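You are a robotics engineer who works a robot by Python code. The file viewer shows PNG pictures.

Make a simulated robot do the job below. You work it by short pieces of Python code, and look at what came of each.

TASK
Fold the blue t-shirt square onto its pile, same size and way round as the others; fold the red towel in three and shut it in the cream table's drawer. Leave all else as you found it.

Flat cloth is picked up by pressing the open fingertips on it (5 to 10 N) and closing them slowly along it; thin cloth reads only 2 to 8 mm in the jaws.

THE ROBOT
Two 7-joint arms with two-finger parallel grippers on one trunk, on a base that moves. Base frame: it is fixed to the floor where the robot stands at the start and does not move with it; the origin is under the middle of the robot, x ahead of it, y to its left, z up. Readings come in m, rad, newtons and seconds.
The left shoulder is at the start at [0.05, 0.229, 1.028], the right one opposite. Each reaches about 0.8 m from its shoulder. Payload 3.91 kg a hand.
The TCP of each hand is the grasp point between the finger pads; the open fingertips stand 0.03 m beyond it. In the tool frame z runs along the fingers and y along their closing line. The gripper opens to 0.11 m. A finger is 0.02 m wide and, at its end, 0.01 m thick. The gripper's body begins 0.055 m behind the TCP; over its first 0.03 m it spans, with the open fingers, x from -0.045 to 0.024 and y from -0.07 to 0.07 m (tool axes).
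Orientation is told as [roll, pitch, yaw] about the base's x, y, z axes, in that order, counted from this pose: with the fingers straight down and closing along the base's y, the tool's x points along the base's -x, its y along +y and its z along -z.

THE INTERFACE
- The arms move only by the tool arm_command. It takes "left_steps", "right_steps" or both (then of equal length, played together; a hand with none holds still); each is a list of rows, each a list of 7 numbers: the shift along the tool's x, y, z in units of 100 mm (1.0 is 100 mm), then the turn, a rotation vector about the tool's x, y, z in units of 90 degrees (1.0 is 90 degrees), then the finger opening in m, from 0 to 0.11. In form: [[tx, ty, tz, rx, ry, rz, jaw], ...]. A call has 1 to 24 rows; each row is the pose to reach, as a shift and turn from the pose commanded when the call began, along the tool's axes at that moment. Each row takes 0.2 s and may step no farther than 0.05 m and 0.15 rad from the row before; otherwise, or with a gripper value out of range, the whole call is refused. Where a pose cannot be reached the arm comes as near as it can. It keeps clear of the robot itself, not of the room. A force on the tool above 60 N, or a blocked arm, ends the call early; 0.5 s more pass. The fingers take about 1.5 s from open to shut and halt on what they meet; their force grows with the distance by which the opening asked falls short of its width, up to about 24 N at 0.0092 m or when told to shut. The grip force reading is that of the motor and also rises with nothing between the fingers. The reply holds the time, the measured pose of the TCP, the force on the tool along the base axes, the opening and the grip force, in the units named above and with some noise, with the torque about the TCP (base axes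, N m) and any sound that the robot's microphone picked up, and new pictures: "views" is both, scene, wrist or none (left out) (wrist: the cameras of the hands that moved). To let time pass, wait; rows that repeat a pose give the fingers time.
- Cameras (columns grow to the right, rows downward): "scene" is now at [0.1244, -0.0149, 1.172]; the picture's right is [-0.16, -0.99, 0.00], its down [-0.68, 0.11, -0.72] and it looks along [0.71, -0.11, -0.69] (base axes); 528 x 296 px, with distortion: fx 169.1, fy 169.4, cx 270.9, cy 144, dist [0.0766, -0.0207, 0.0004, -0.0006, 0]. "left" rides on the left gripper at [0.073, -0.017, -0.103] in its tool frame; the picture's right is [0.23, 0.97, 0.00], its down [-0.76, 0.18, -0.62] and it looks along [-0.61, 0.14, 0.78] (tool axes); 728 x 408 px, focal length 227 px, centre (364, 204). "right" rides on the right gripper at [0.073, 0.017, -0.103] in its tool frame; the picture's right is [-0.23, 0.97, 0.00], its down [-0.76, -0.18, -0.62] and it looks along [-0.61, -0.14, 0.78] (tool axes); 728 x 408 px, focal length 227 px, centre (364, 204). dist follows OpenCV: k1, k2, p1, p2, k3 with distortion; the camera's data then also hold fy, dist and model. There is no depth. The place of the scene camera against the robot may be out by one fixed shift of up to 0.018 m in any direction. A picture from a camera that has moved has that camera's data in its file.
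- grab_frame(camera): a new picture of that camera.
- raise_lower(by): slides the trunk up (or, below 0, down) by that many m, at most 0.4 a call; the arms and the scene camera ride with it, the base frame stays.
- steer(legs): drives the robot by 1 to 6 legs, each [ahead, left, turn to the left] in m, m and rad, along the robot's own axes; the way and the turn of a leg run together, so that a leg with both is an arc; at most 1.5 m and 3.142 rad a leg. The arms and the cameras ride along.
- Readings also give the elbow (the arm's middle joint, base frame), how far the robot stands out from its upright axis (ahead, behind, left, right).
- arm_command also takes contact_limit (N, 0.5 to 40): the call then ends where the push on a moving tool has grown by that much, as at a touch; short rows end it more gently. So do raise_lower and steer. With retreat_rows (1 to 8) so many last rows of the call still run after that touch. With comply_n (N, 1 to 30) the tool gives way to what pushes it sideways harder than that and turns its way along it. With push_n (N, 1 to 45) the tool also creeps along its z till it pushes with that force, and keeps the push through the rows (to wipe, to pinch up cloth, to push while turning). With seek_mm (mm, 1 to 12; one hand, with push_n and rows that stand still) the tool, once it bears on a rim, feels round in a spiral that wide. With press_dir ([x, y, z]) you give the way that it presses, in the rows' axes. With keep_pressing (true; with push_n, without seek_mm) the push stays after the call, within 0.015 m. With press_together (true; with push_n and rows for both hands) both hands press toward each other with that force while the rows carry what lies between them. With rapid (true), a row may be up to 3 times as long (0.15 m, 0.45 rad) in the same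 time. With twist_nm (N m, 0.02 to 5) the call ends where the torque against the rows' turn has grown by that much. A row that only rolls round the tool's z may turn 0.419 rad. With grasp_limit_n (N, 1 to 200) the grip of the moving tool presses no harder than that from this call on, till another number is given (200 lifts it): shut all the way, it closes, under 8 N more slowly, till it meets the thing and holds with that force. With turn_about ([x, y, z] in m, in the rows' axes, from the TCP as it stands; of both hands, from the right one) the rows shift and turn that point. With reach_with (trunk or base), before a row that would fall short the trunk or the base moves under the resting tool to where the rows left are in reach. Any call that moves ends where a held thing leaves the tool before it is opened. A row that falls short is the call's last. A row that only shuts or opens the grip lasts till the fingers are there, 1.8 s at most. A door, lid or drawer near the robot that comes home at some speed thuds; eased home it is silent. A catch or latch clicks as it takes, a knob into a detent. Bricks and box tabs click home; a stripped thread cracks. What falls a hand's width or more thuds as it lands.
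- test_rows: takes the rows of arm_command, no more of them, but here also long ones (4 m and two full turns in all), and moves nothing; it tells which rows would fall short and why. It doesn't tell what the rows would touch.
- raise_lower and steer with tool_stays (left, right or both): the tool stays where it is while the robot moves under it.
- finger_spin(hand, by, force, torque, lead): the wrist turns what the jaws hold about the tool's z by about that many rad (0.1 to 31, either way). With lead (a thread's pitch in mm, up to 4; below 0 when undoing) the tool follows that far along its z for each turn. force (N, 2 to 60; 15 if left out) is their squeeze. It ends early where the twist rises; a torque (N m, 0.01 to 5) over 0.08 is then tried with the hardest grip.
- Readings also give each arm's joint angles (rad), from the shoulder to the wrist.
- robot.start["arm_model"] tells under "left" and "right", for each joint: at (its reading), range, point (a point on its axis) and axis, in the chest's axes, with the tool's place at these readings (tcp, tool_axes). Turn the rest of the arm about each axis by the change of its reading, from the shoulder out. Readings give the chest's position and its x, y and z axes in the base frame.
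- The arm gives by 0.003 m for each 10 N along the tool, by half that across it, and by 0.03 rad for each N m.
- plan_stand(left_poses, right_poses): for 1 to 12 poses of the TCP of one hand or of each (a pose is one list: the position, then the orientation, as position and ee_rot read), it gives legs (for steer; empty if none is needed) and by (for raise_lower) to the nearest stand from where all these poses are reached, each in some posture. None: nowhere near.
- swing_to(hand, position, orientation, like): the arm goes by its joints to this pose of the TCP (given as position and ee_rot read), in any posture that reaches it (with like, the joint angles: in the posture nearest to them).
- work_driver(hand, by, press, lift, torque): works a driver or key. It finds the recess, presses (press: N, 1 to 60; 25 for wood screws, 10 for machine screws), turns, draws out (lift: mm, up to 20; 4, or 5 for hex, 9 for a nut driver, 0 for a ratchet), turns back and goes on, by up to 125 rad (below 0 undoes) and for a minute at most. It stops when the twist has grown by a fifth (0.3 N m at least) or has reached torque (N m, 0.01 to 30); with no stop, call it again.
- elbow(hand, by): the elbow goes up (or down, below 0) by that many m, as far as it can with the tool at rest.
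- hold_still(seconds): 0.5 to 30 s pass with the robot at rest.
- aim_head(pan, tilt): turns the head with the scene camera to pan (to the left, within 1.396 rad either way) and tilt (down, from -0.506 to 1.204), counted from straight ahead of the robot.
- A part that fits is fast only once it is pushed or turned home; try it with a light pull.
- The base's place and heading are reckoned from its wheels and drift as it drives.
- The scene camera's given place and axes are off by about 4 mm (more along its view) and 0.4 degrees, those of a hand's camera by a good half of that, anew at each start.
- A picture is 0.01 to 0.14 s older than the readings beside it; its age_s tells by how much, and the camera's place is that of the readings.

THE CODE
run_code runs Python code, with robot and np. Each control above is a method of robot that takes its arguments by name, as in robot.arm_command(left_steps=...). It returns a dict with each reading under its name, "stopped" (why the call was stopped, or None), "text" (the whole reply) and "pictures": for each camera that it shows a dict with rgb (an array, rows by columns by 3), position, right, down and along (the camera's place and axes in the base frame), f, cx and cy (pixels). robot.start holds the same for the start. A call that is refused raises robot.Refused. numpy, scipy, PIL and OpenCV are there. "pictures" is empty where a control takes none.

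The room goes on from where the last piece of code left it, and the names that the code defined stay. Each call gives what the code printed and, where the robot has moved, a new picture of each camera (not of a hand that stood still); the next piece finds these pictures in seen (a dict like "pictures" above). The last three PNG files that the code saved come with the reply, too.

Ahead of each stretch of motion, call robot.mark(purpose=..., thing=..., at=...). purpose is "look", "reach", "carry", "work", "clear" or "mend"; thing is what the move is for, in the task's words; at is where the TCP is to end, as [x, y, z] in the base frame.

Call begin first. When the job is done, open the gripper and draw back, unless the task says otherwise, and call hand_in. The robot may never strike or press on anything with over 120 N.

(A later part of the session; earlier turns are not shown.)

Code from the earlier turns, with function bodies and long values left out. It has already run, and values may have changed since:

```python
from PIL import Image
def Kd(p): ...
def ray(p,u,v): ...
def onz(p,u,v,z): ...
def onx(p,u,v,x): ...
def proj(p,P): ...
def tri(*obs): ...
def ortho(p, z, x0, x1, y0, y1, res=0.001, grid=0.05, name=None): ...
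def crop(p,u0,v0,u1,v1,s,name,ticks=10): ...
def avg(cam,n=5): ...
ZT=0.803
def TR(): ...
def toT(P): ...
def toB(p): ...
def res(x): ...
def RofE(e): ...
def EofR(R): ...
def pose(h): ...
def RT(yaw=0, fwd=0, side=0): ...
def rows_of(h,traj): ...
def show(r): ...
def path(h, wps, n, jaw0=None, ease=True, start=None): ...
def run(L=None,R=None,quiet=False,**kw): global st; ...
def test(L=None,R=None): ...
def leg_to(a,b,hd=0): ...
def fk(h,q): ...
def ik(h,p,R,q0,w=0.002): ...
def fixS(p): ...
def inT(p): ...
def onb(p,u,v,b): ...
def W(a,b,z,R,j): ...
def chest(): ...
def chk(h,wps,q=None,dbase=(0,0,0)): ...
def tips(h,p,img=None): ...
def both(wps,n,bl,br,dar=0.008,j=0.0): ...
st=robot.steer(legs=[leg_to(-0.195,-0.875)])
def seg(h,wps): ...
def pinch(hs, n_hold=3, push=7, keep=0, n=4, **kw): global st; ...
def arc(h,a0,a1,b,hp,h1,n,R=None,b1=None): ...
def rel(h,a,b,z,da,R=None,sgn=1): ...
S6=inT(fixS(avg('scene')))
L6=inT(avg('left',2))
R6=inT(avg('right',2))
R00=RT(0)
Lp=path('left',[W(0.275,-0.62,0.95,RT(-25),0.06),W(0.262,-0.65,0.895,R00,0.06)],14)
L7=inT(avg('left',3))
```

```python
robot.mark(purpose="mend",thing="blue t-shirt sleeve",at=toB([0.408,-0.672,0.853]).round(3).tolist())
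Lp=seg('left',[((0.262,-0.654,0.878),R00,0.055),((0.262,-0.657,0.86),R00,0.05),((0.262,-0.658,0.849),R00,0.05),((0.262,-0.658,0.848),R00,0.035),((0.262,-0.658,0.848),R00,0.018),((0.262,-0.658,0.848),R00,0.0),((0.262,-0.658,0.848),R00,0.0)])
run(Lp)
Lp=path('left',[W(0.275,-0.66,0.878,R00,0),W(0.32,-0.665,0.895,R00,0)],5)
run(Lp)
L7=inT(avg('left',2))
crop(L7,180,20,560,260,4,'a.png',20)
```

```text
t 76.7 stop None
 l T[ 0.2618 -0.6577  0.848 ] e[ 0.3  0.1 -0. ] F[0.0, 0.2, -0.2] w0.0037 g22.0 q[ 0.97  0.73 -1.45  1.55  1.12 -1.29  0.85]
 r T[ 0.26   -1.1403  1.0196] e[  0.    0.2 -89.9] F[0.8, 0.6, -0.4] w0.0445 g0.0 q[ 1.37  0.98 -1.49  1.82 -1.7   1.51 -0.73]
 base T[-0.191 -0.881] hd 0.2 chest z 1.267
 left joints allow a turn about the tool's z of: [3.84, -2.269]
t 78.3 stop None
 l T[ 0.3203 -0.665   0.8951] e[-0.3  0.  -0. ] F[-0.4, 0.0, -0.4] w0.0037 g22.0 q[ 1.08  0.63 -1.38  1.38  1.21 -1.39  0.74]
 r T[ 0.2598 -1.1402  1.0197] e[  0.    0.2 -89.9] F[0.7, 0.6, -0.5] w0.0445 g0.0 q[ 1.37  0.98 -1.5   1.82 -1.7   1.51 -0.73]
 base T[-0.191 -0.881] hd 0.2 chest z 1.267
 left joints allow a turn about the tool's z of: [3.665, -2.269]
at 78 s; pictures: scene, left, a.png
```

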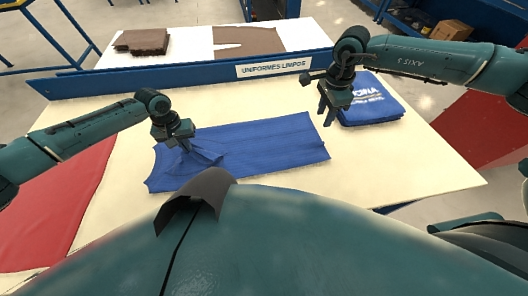

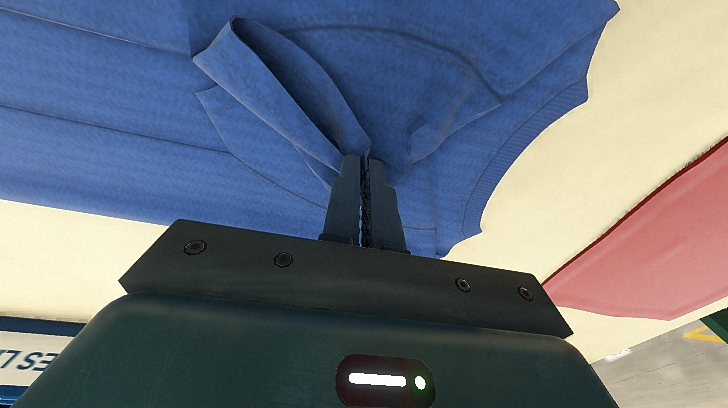

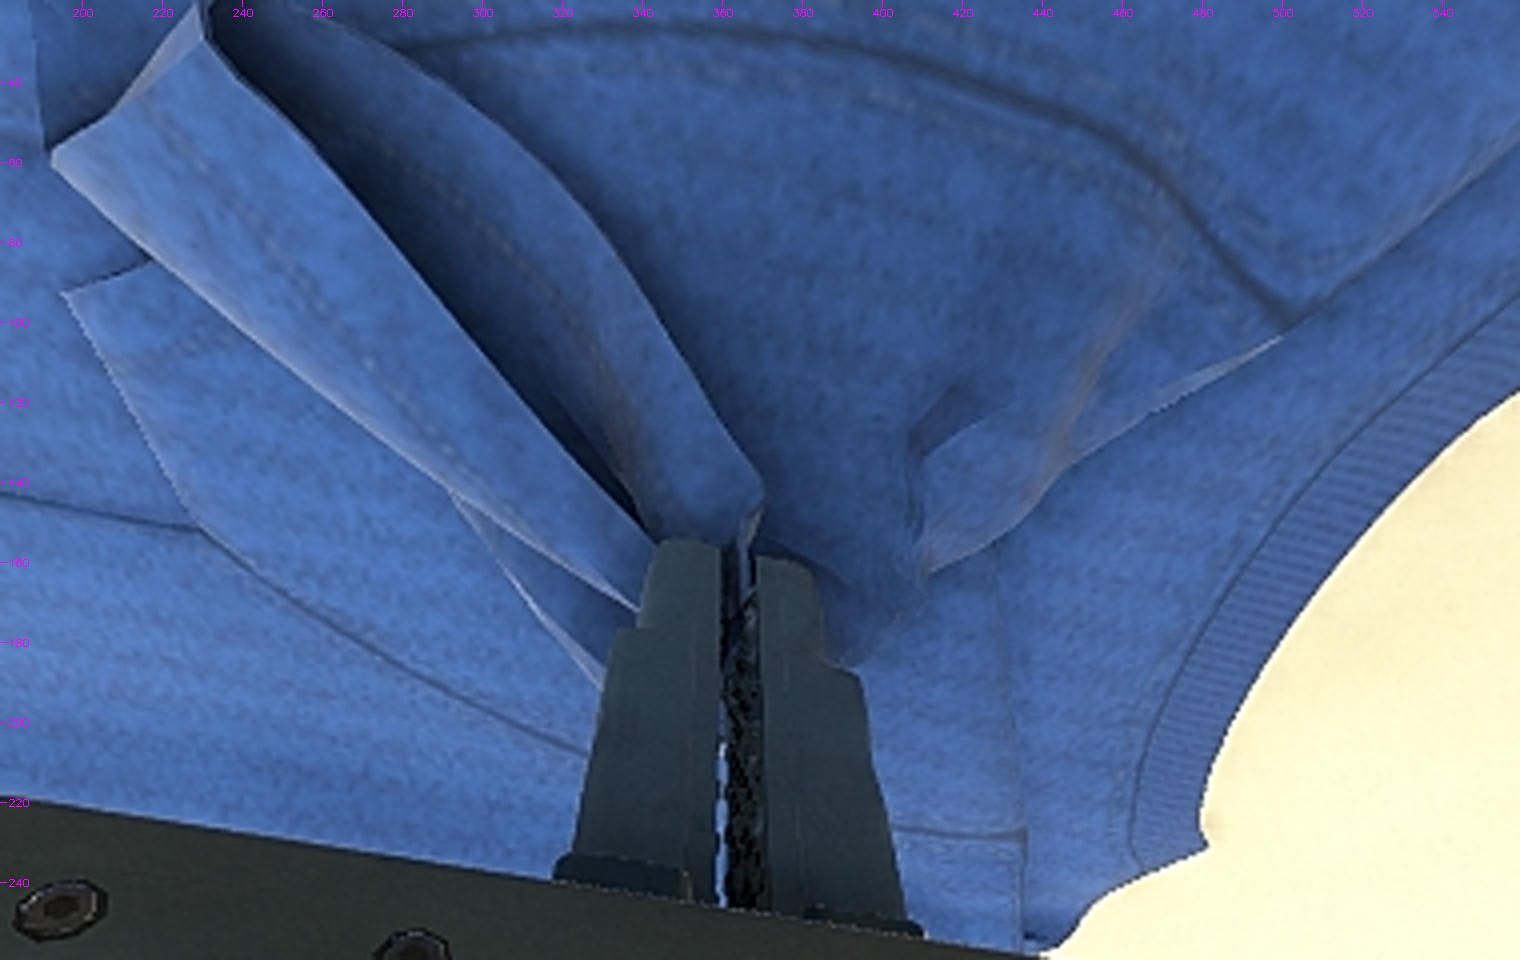

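```python
R10=RT(0,8)
Lp=path('left',[W(0.37,-0.67,0.885,RT(0,4),0),W(0.408,-0.674,0.852,R10,0)],7)
Lp+=seg('left',[((0.408,-0.674,0.851),R10,0.02),((0.408,-0.674,0.852),R10,0.04),((0.41,-0.674,0.86),R10,0.045),((0.41,-0.674,0.885),R10,0.045),((0.40,-0.68,0.92),R10,0.045),((0.39,-0.69,0.94),R10,0.045)])
test(Lp);run(Lp)
L7=inT(avg('left',2));S7=inT(fixS(avg('scene')))
ortho(S7,ZT+.004,0.1,0.55,-1.3,-0.4,res=0.0007,grid=0.05,name='b.png');
```

```text
every row is in reach
t 81.8 stop None
 l T[ 0.3891 -0.6893  0.9402] e[ 0.3 -8.2 -0. ] F[0.0, -0.4, 0.1] w0.0449 g0.0 q[ 1.19  0.5  -1.38  1.21  1.16 -1.35  0.71]
 r T[ 0.2599 -1.1405  1.0194] e[ -0.1   0.2 -89.9] F[0.3, 0.3, -0.6] w0.0445 g0.1 q[ 1.37  0.98 -1.5   1.82 -1.7   1.5  -0.73]
 base T[-0.191 -0.881] hd 0.2 chest z 1.269
 left joints allow a turn about the tool's z of: [3.665, -3.142]
at 82 s; pictures: scene, left, b.png
```

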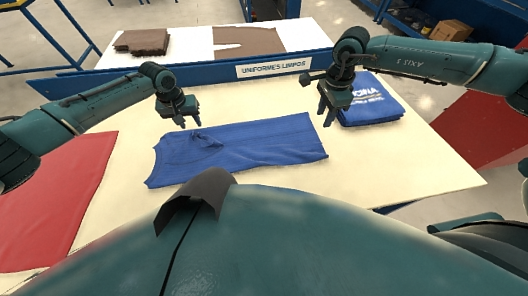

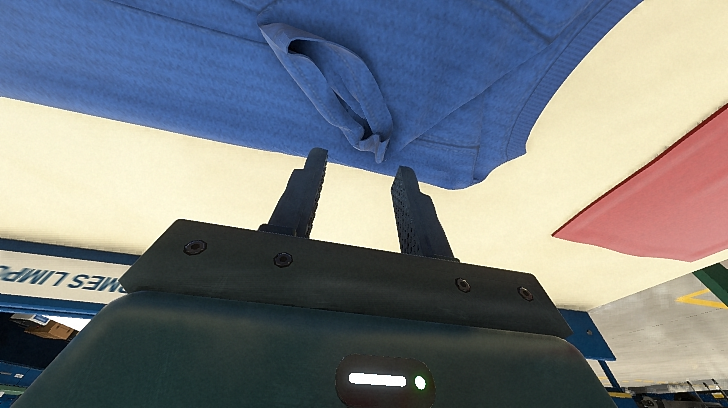

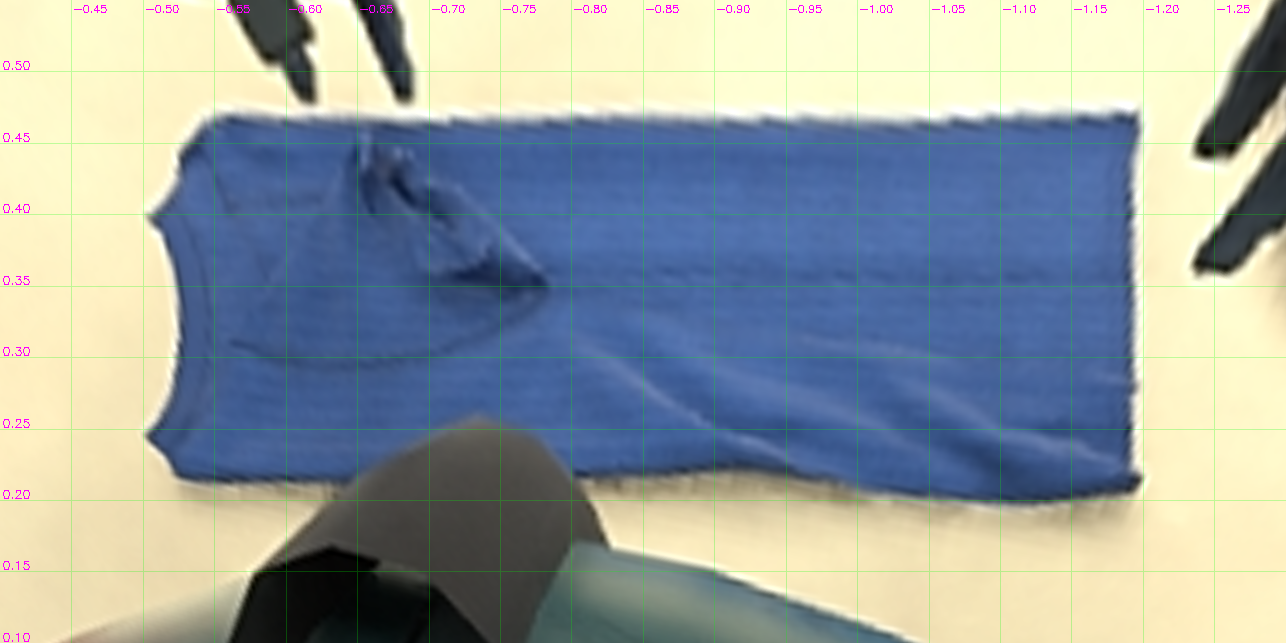

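```python
crop(L7,220,0,480,200,6,'a.png',20)
R7=inT(avg('right',2))
a=ortho(L7,ZT+.008,0.15,0.55,-1.0,-0.45,res=0.0006,grid=0.05)
b=ortho(R7,ZT+.004,0.15,0.55,-1.3,-1.0,res=0.0006,grid=0.05)
Image.fromarray(np.hstack([a,b])).save('b.png')
crop(S7,135,100,340,200,7,'c.png',10)
```

```text
at 82 s; pictures: a.png, b.png, c.png
```

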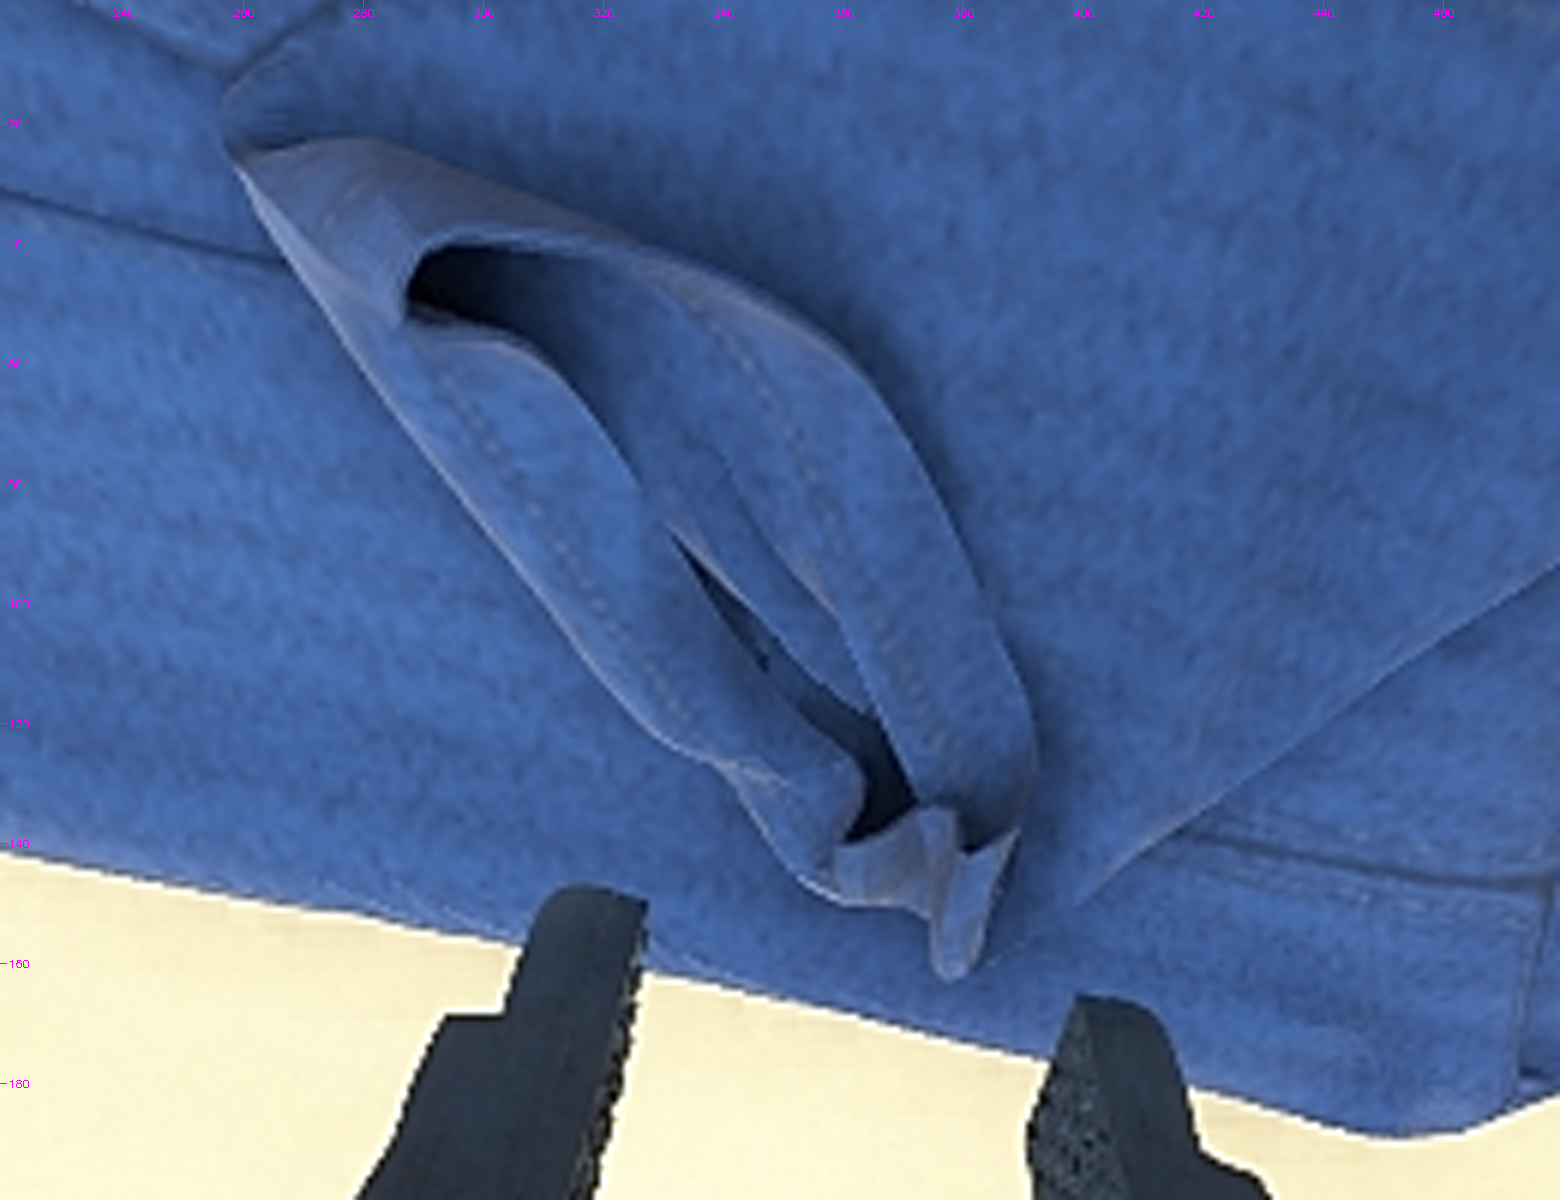

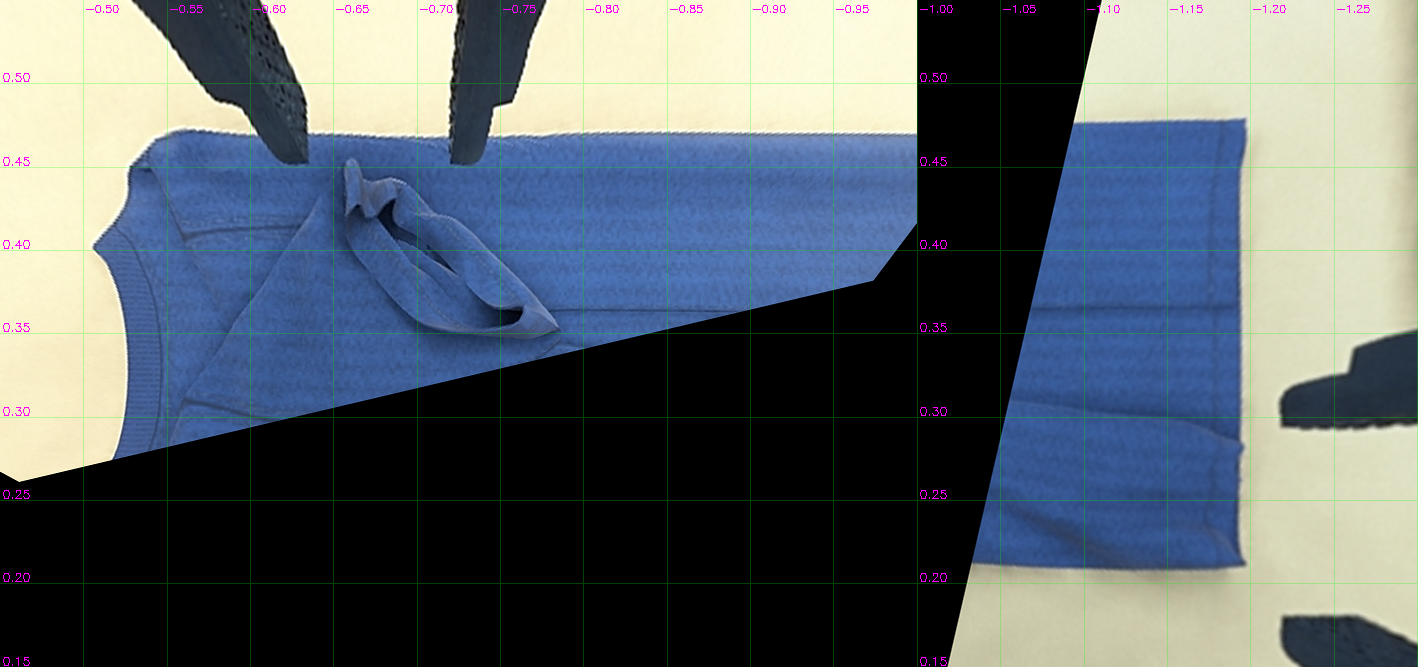

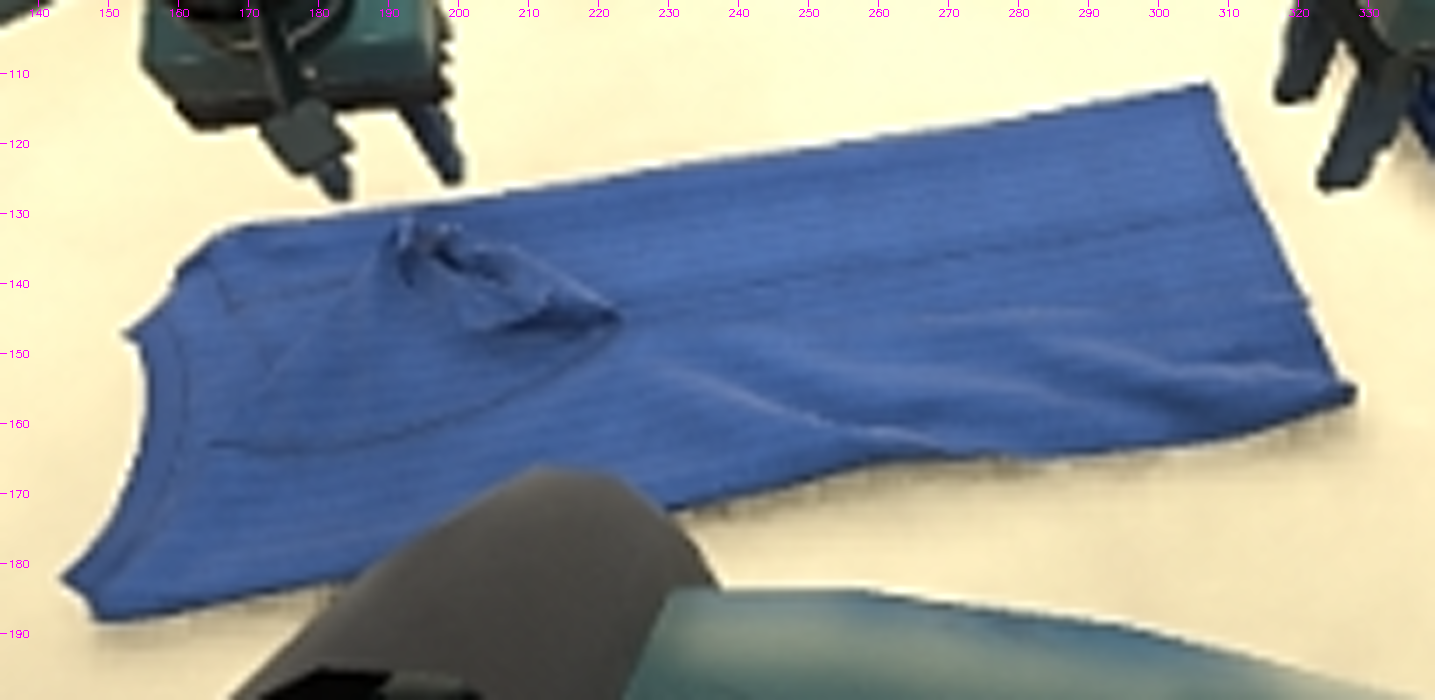

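```python
print('tip',tri((L7,378,161),(S7,193,131)))
print('corner',tri((L7,286,52),(S7,212,141.5)))
print('gap',tri((L7,367,130),(S7,198,136)))
print('armpit',tri((L7,258,25),(S7,223,145)))
R54=RT(54)
robot.mark(purpose="mend",thing="blue t-shirt side fold",at=toB([0.40,-0.685,0.85]).round(3).tolist())
Lp=path('left',[W(0.395,-0.685,0.90,R54,0.065)],9)
test(Lp);run(Lp)
L8=inT(avg('left',2))
crop(L8,220,40,520,260,5,'a.png',20)
ortho(L8,ZT+.025,0.28,0.52,-0.82,-0.56,res=0.0003,grid=0.025,name='b.png');
```

```text
tip (array([ 0.4520927 , -0.6594821 ,  0.81023136]), [0.0014, 0.0014])
corner (array([ 0.35155899, -0.75115815,  0.84707525]), [0.005, 0.005])
gap (array([ 0.41630518, -0.68202863,  0.81279765]), [0.0007, 0.0007])
armpit (array([ 0.35123757, -0.78413337,  0.80946366]), [0.0023, 0.0023])
every row is in reach
t 84.7 stop None
 l T[ 0.3957 -0.6859  0.8987] e[ 0.1  0.2 54.1] F[-0.2, -0.1, -0.3] w0.0632 g0.2 q[ 1.13  0.35 -1.29  0.89  1.18 -1.41  1.45]
 r T[ 0.26   -1.1404  1.0196] e[  0.    0.2 -89.9] F[0.4, 0.4, -0.4] w0.0445 g0.0 q[ 1.37  0.98 -1.5   1.82 -1.7   1.51 -0.73]
 base T[-0.191 -0.881] hd 0.2 chest z 1.268
 left joints allow a turn about the tool's z of: [4.363, -1.571]
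at 85 s; pictures: scene, left, a.png, b.png
```

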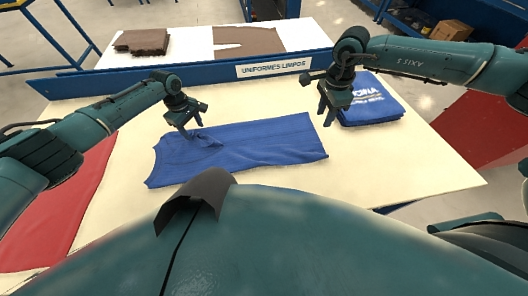

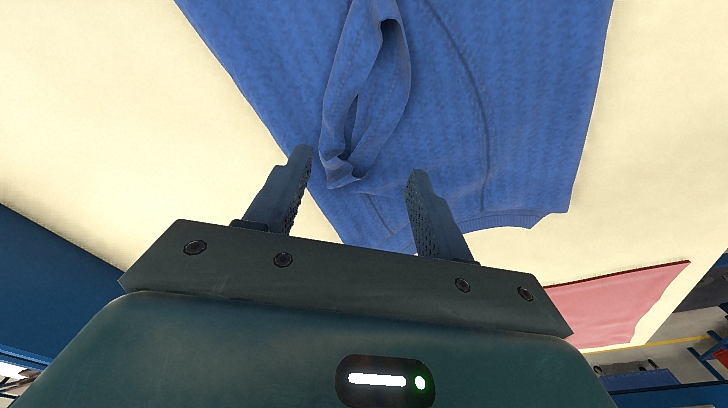

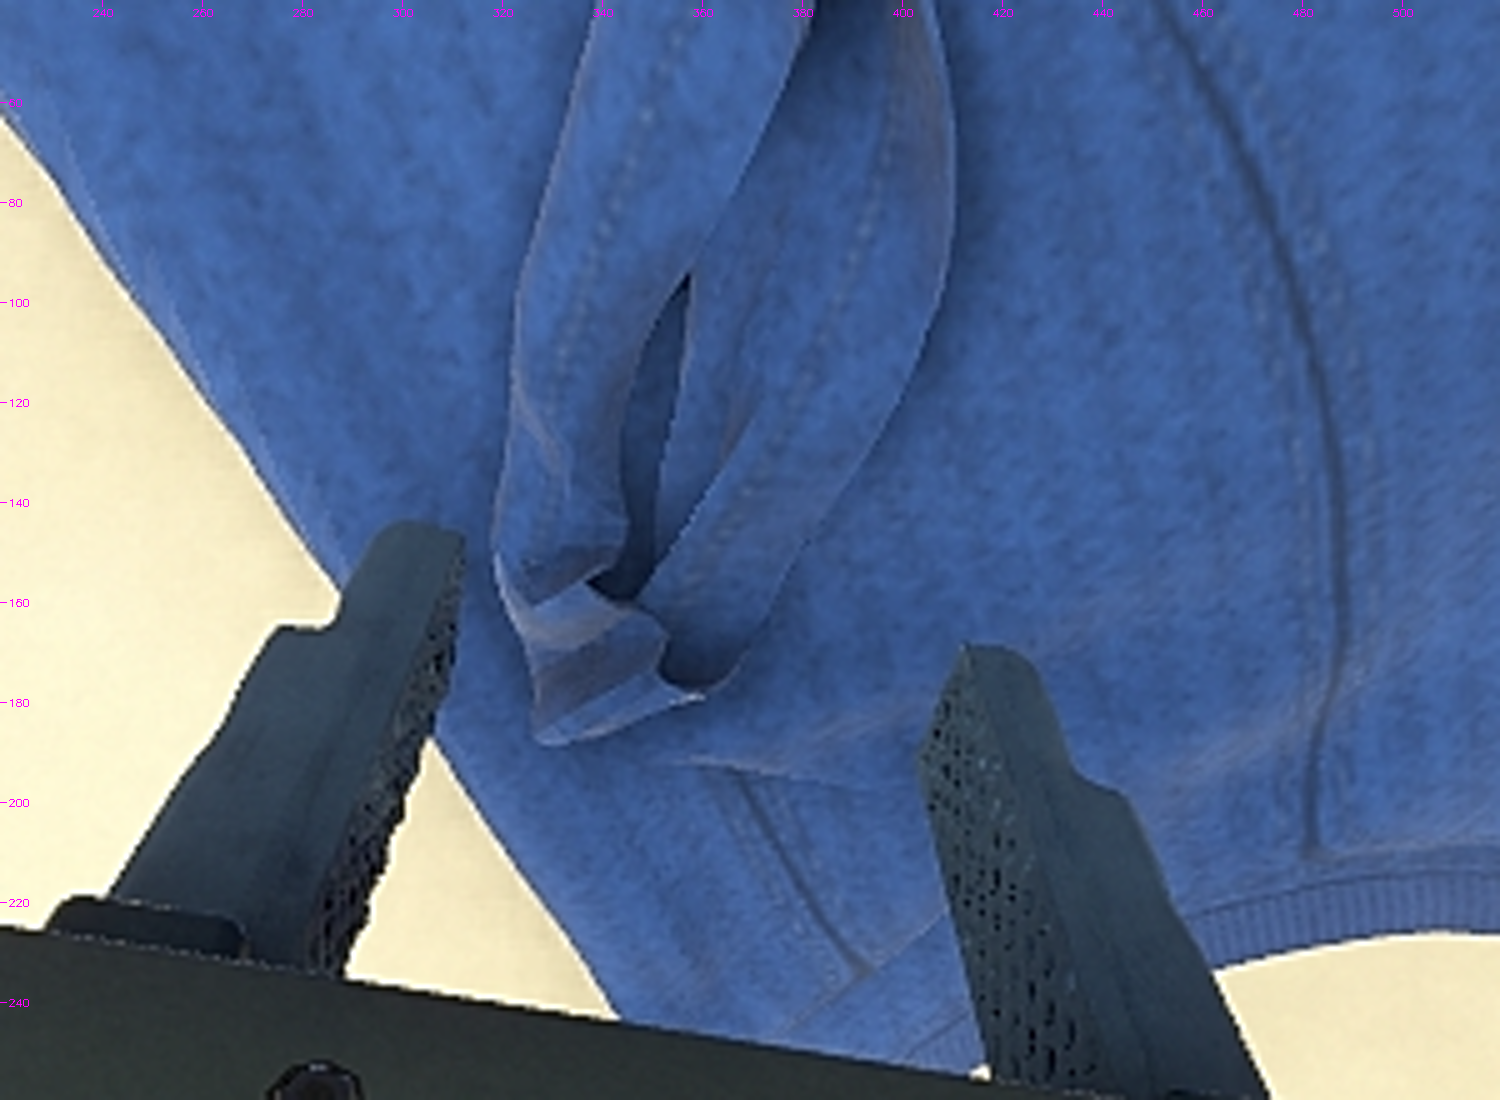

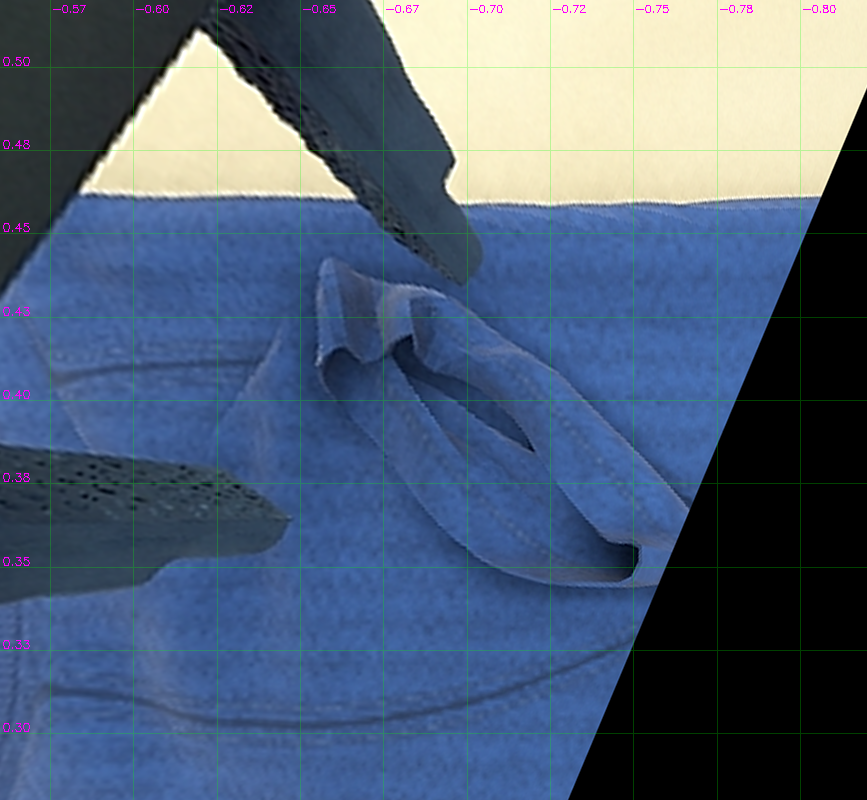

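```python
Lp=seg('left',[((0.398,-0.688,0.875),R54,0.068),((0.399,-0.689,0.855),R54,0.068),((0.399,-0.689,0.846),R54,0.068),((0.399,-0.689,0.845),R54,0.05),((0.399,-0.689,0.845),R54,0.032),((0.399,-0.689,0.845),R54,0.015),((0.399,-0.689,0.845),R54,0.0),((0.399,-0.689,0.845),R54,0.0)])
run(Lp)
if st['left_gripper_width']>0.002:
    Lp=path('left',[W(0.37,-0.69,0.833+0.075,R54,0),W(0.29,-0.695,0.833+0.135,RT(65),0),W(0.20,-0.70,0.833+0.15,RT(80),0),W(0.14,-0.70,0.833+0.125,RT(90),0)],16)
    test(Lp);run(Lp)
L8=inT(avg('left',2));S8=inT(fixS(avg('scene')))
crop(S8,135,100,340,200,7,'c.png',10)
```

```text
t 92.8 stop None
 l T[ 0.3989 -0.6882  0.8455] e[-0.3  0.1 54. ] F[-0.1, 0.1, 0.2] w0.0039 g23.9 q[ 1.07  0.25 -1.28  0.68  1.15 -1.28  1.35]
 r T[ 0.2599 -1.1403  1.0196] e[  0.    0.2 -89.9] F[0.3, 0.3, -0.6] w0.0445 g0.2 q[ 1.37  0.98 -1.5   1.82 -1.7   1.51 -0.73]
 base T[-0.191 -0.881] hd 0.2 chest z 1.268
 left joints allow a turn about the tool's z of: [4.363, -1.745]
every row is in reach
t 96.7 stop None
 l T[ 0.1402 -0.7017  0.9589] e[ 0.3 -0.5 90.3] F[-0.3, 0.0, 0.3] w0.0039 g24.3 q[ 0.89  0.87 -1.25  2.2   1.1  -1.65  2.83]
 r T[ 0.2599 -1.1404  1.0195] e[ -0.1   0.2 -89.9] F[0.3, 0.5, -0.2] w0.0445 g0.0 q[ 1.37  0.98 -1.5   1.82 -1.7   1.51 -0.73]
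 base T[-0.191 -0.881] hd 0.2 chest z 1.268
 left joints allow a turn about the tool's z of: [5.934, -0.175]
at 97 s; pictures: scene, left, c.png
```

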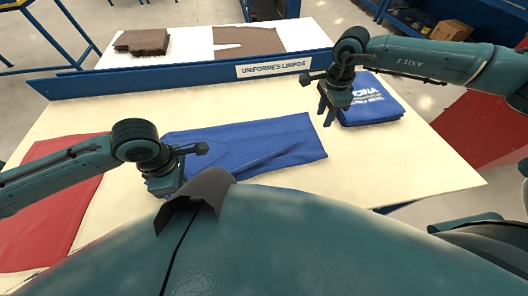

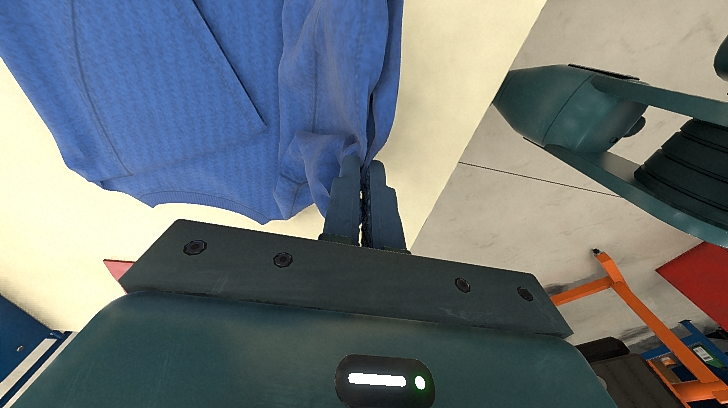

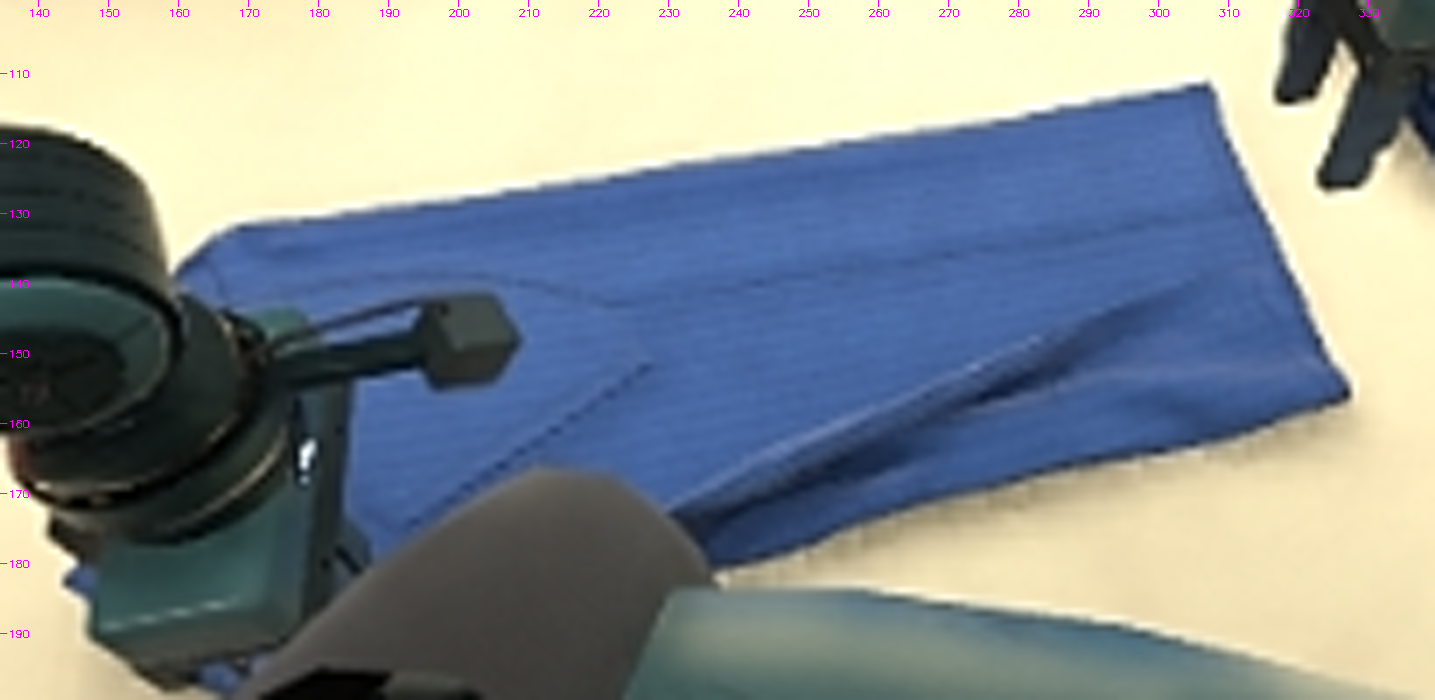

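```python
crop(L8,200,0,480,250,5,'a.png',20)
ortho(L8,ZT+.004,0.05,0.5,-0.9,-0.45,res=0.0005,grid=0.025,name='b.png');
```

```text
at 97 s; pictures: a.png, b.png
```

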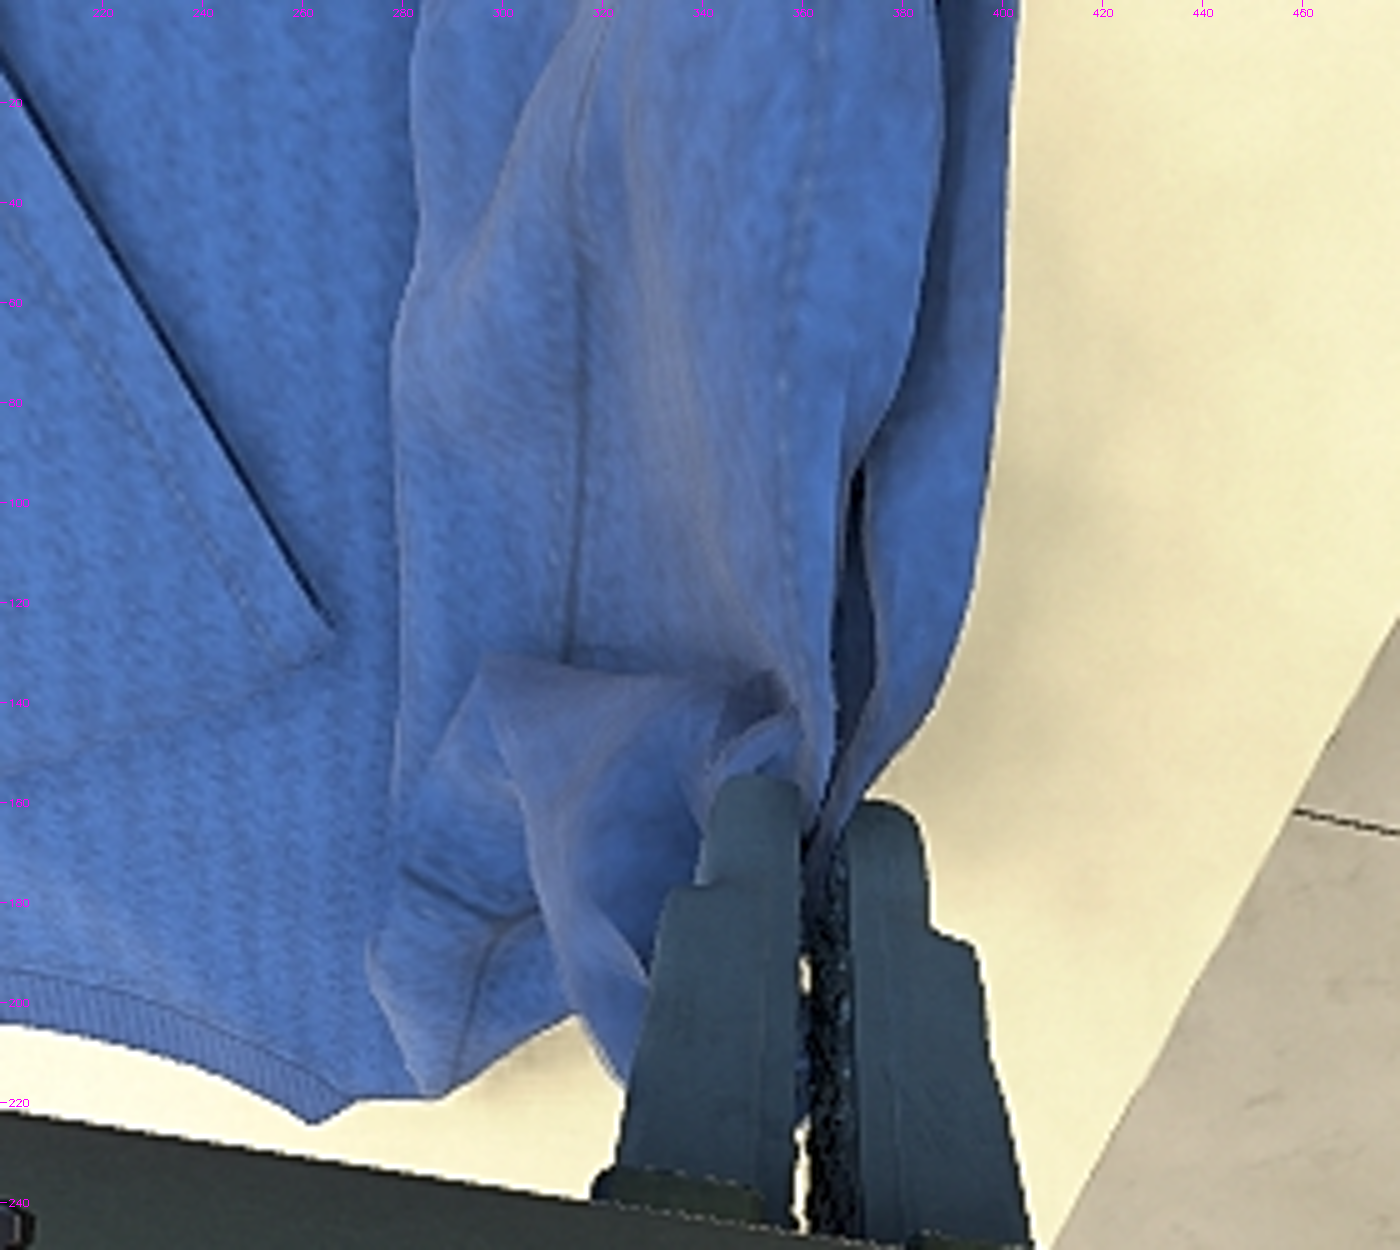

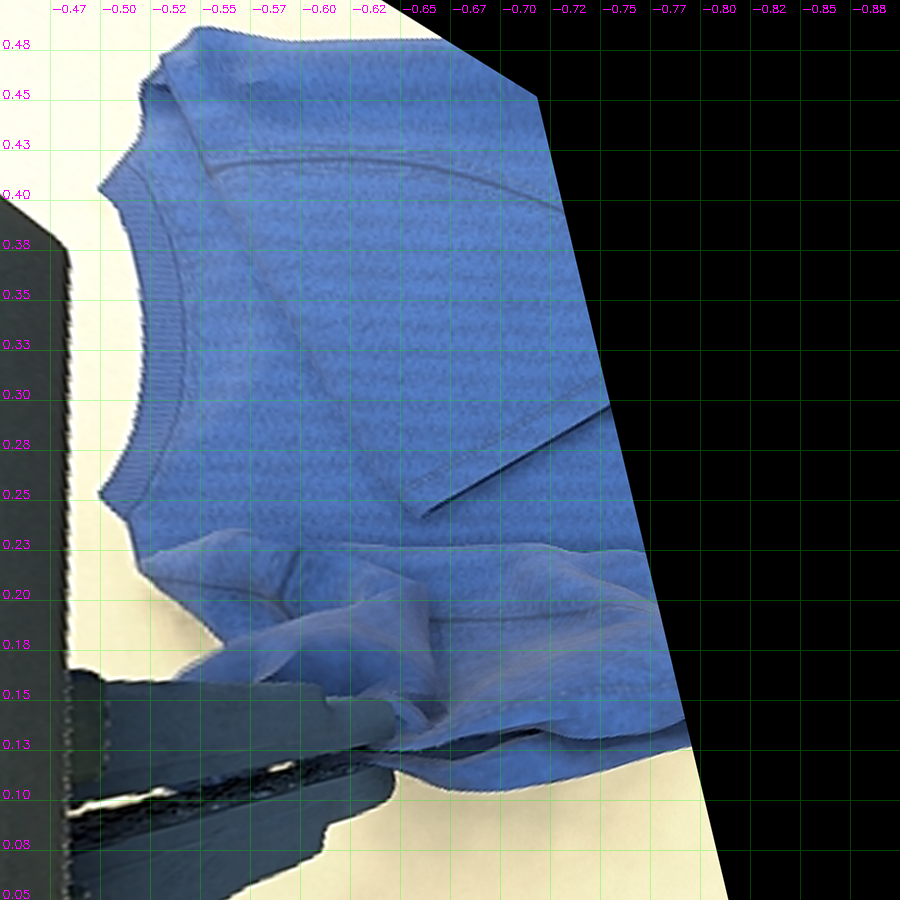

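```python
Lp=path('left',[W(0.10,-0.69,0.833+0.15,RT(58),0)],6)
test(Lp);run(Lp)
L8=inT(avg('left',2));S8=inT(fixS(avg('scene')))
crop(L8,160,0,480,250,4,'a.png',20)
ortho(L8,ZT+.004,0.05,0.5,-0.9,-0.45,res=0.0005,grid=0.025,name='b.png');
```

```text
every row is in reach
t 98.7 stop None
 l T[ 0.1    -0.6892  0.9821] e[ 0.   0.  57.9] F[0.0, -0.1, -0.9] w0.0039 g23.8 q[ 0.92  0.98 -1.28  2.38  1.14 -1.64  2.35]
 r T[ 0.26   -1.1403  1.0197] e[ -0.1   0.2 -89.9] F[0.4, 0.4, -0.2] w0.0445 g0.0 q[ 1.37  0.98 -1.5   1.82 -1.7   1.51 -0.73]
 base T[-0.191 -0.881] hd 0.2 chest z 1.268
 left joints allow a turn about the tool's z of: [5.411, -0.698]
at 99 s; pictures: scene, left, a.png, b.png
```

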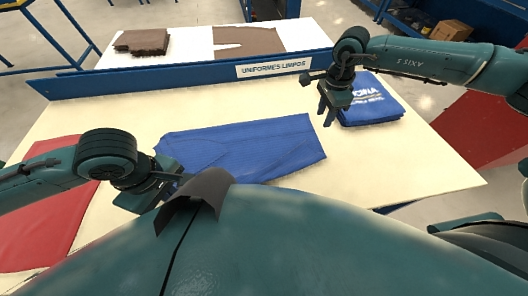

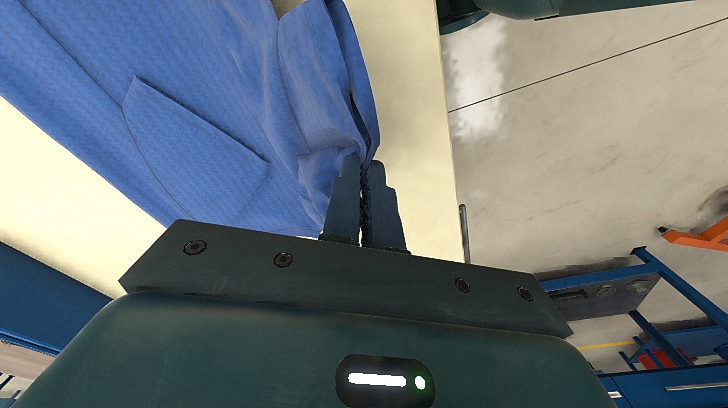

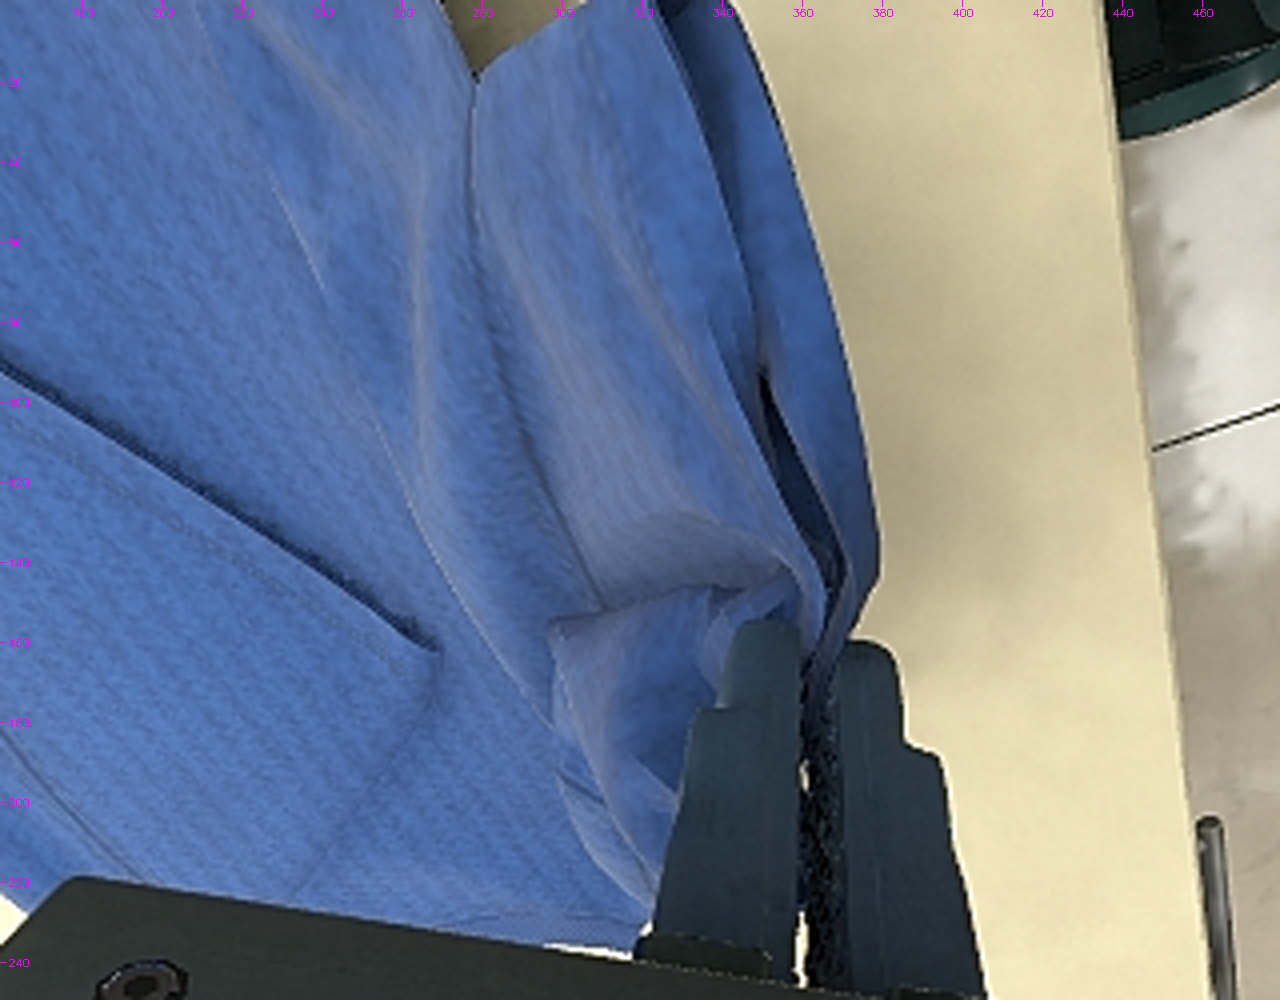

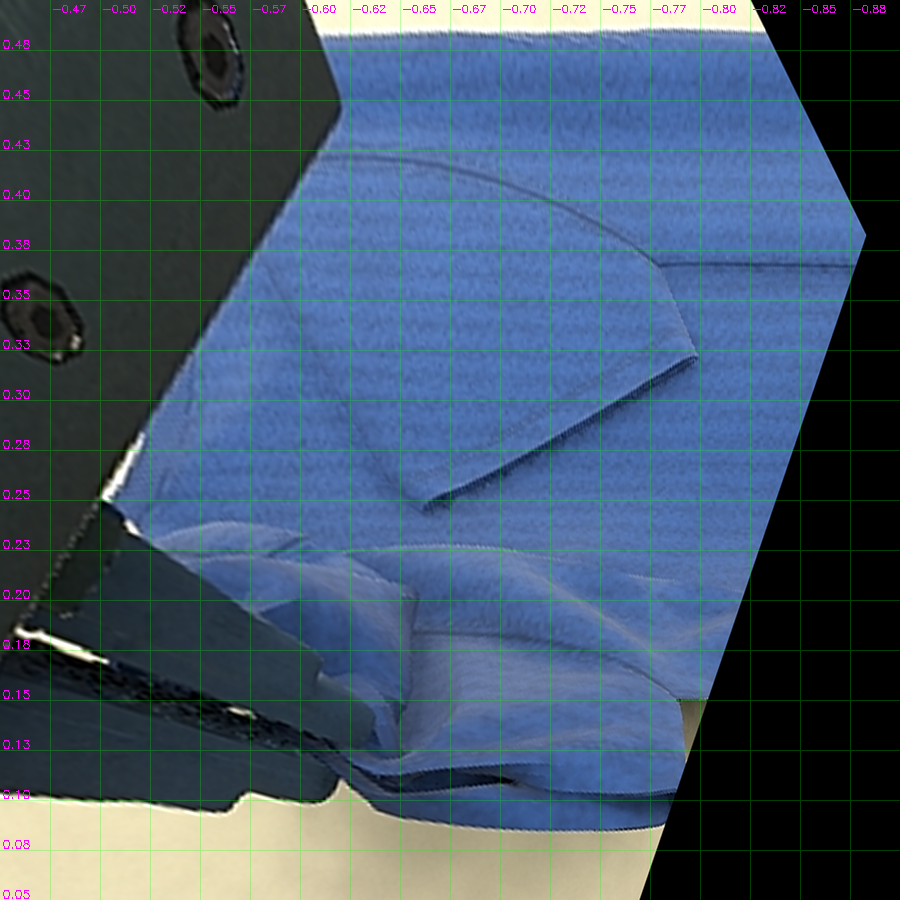

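```python
Lp=path('left',[W(0.06,-0.685,0.833+0.135,RT(58,-10),0),W(0.035,-0.68,0.833+0.095,RT(58,-15),0)],7)
test(Lp);run(Lp)
L8=inT(avg('left',2));S8=inT(fixS(avg('scene')))
crop(L8,160,0,480,250,4,'a.png',20)
crop(S8,135,100,340,200,7,'c.png',10)
```

```text
every row is in reach
t 100.9 stop None
 l T[ 0.0347 -0.681   0.9279] e[12.6  7.8 58.9] F[0.3, 0.3, -0.7] w0.0039 g23.9 q[ 0.8   1.01 -1.39  2.34  1.2  -1.57  2.32]
 r T[ 0.26   -1.1404  1.0197] e[  0.    0.2 -89.9] F[0.1, 0.4, -0.2] w0.0445 g0.1 q[ 1.37  0.98 -1.49  1.82 -1.7   1.51 -0.73]
 base T[-0.191 -0.881] hd 0.2 chest z 1.267
 left joints allow a turn about the tool's z of: [5.411, -0.698]
at 101 s; pictures: scene, left, a.png, c.png
```

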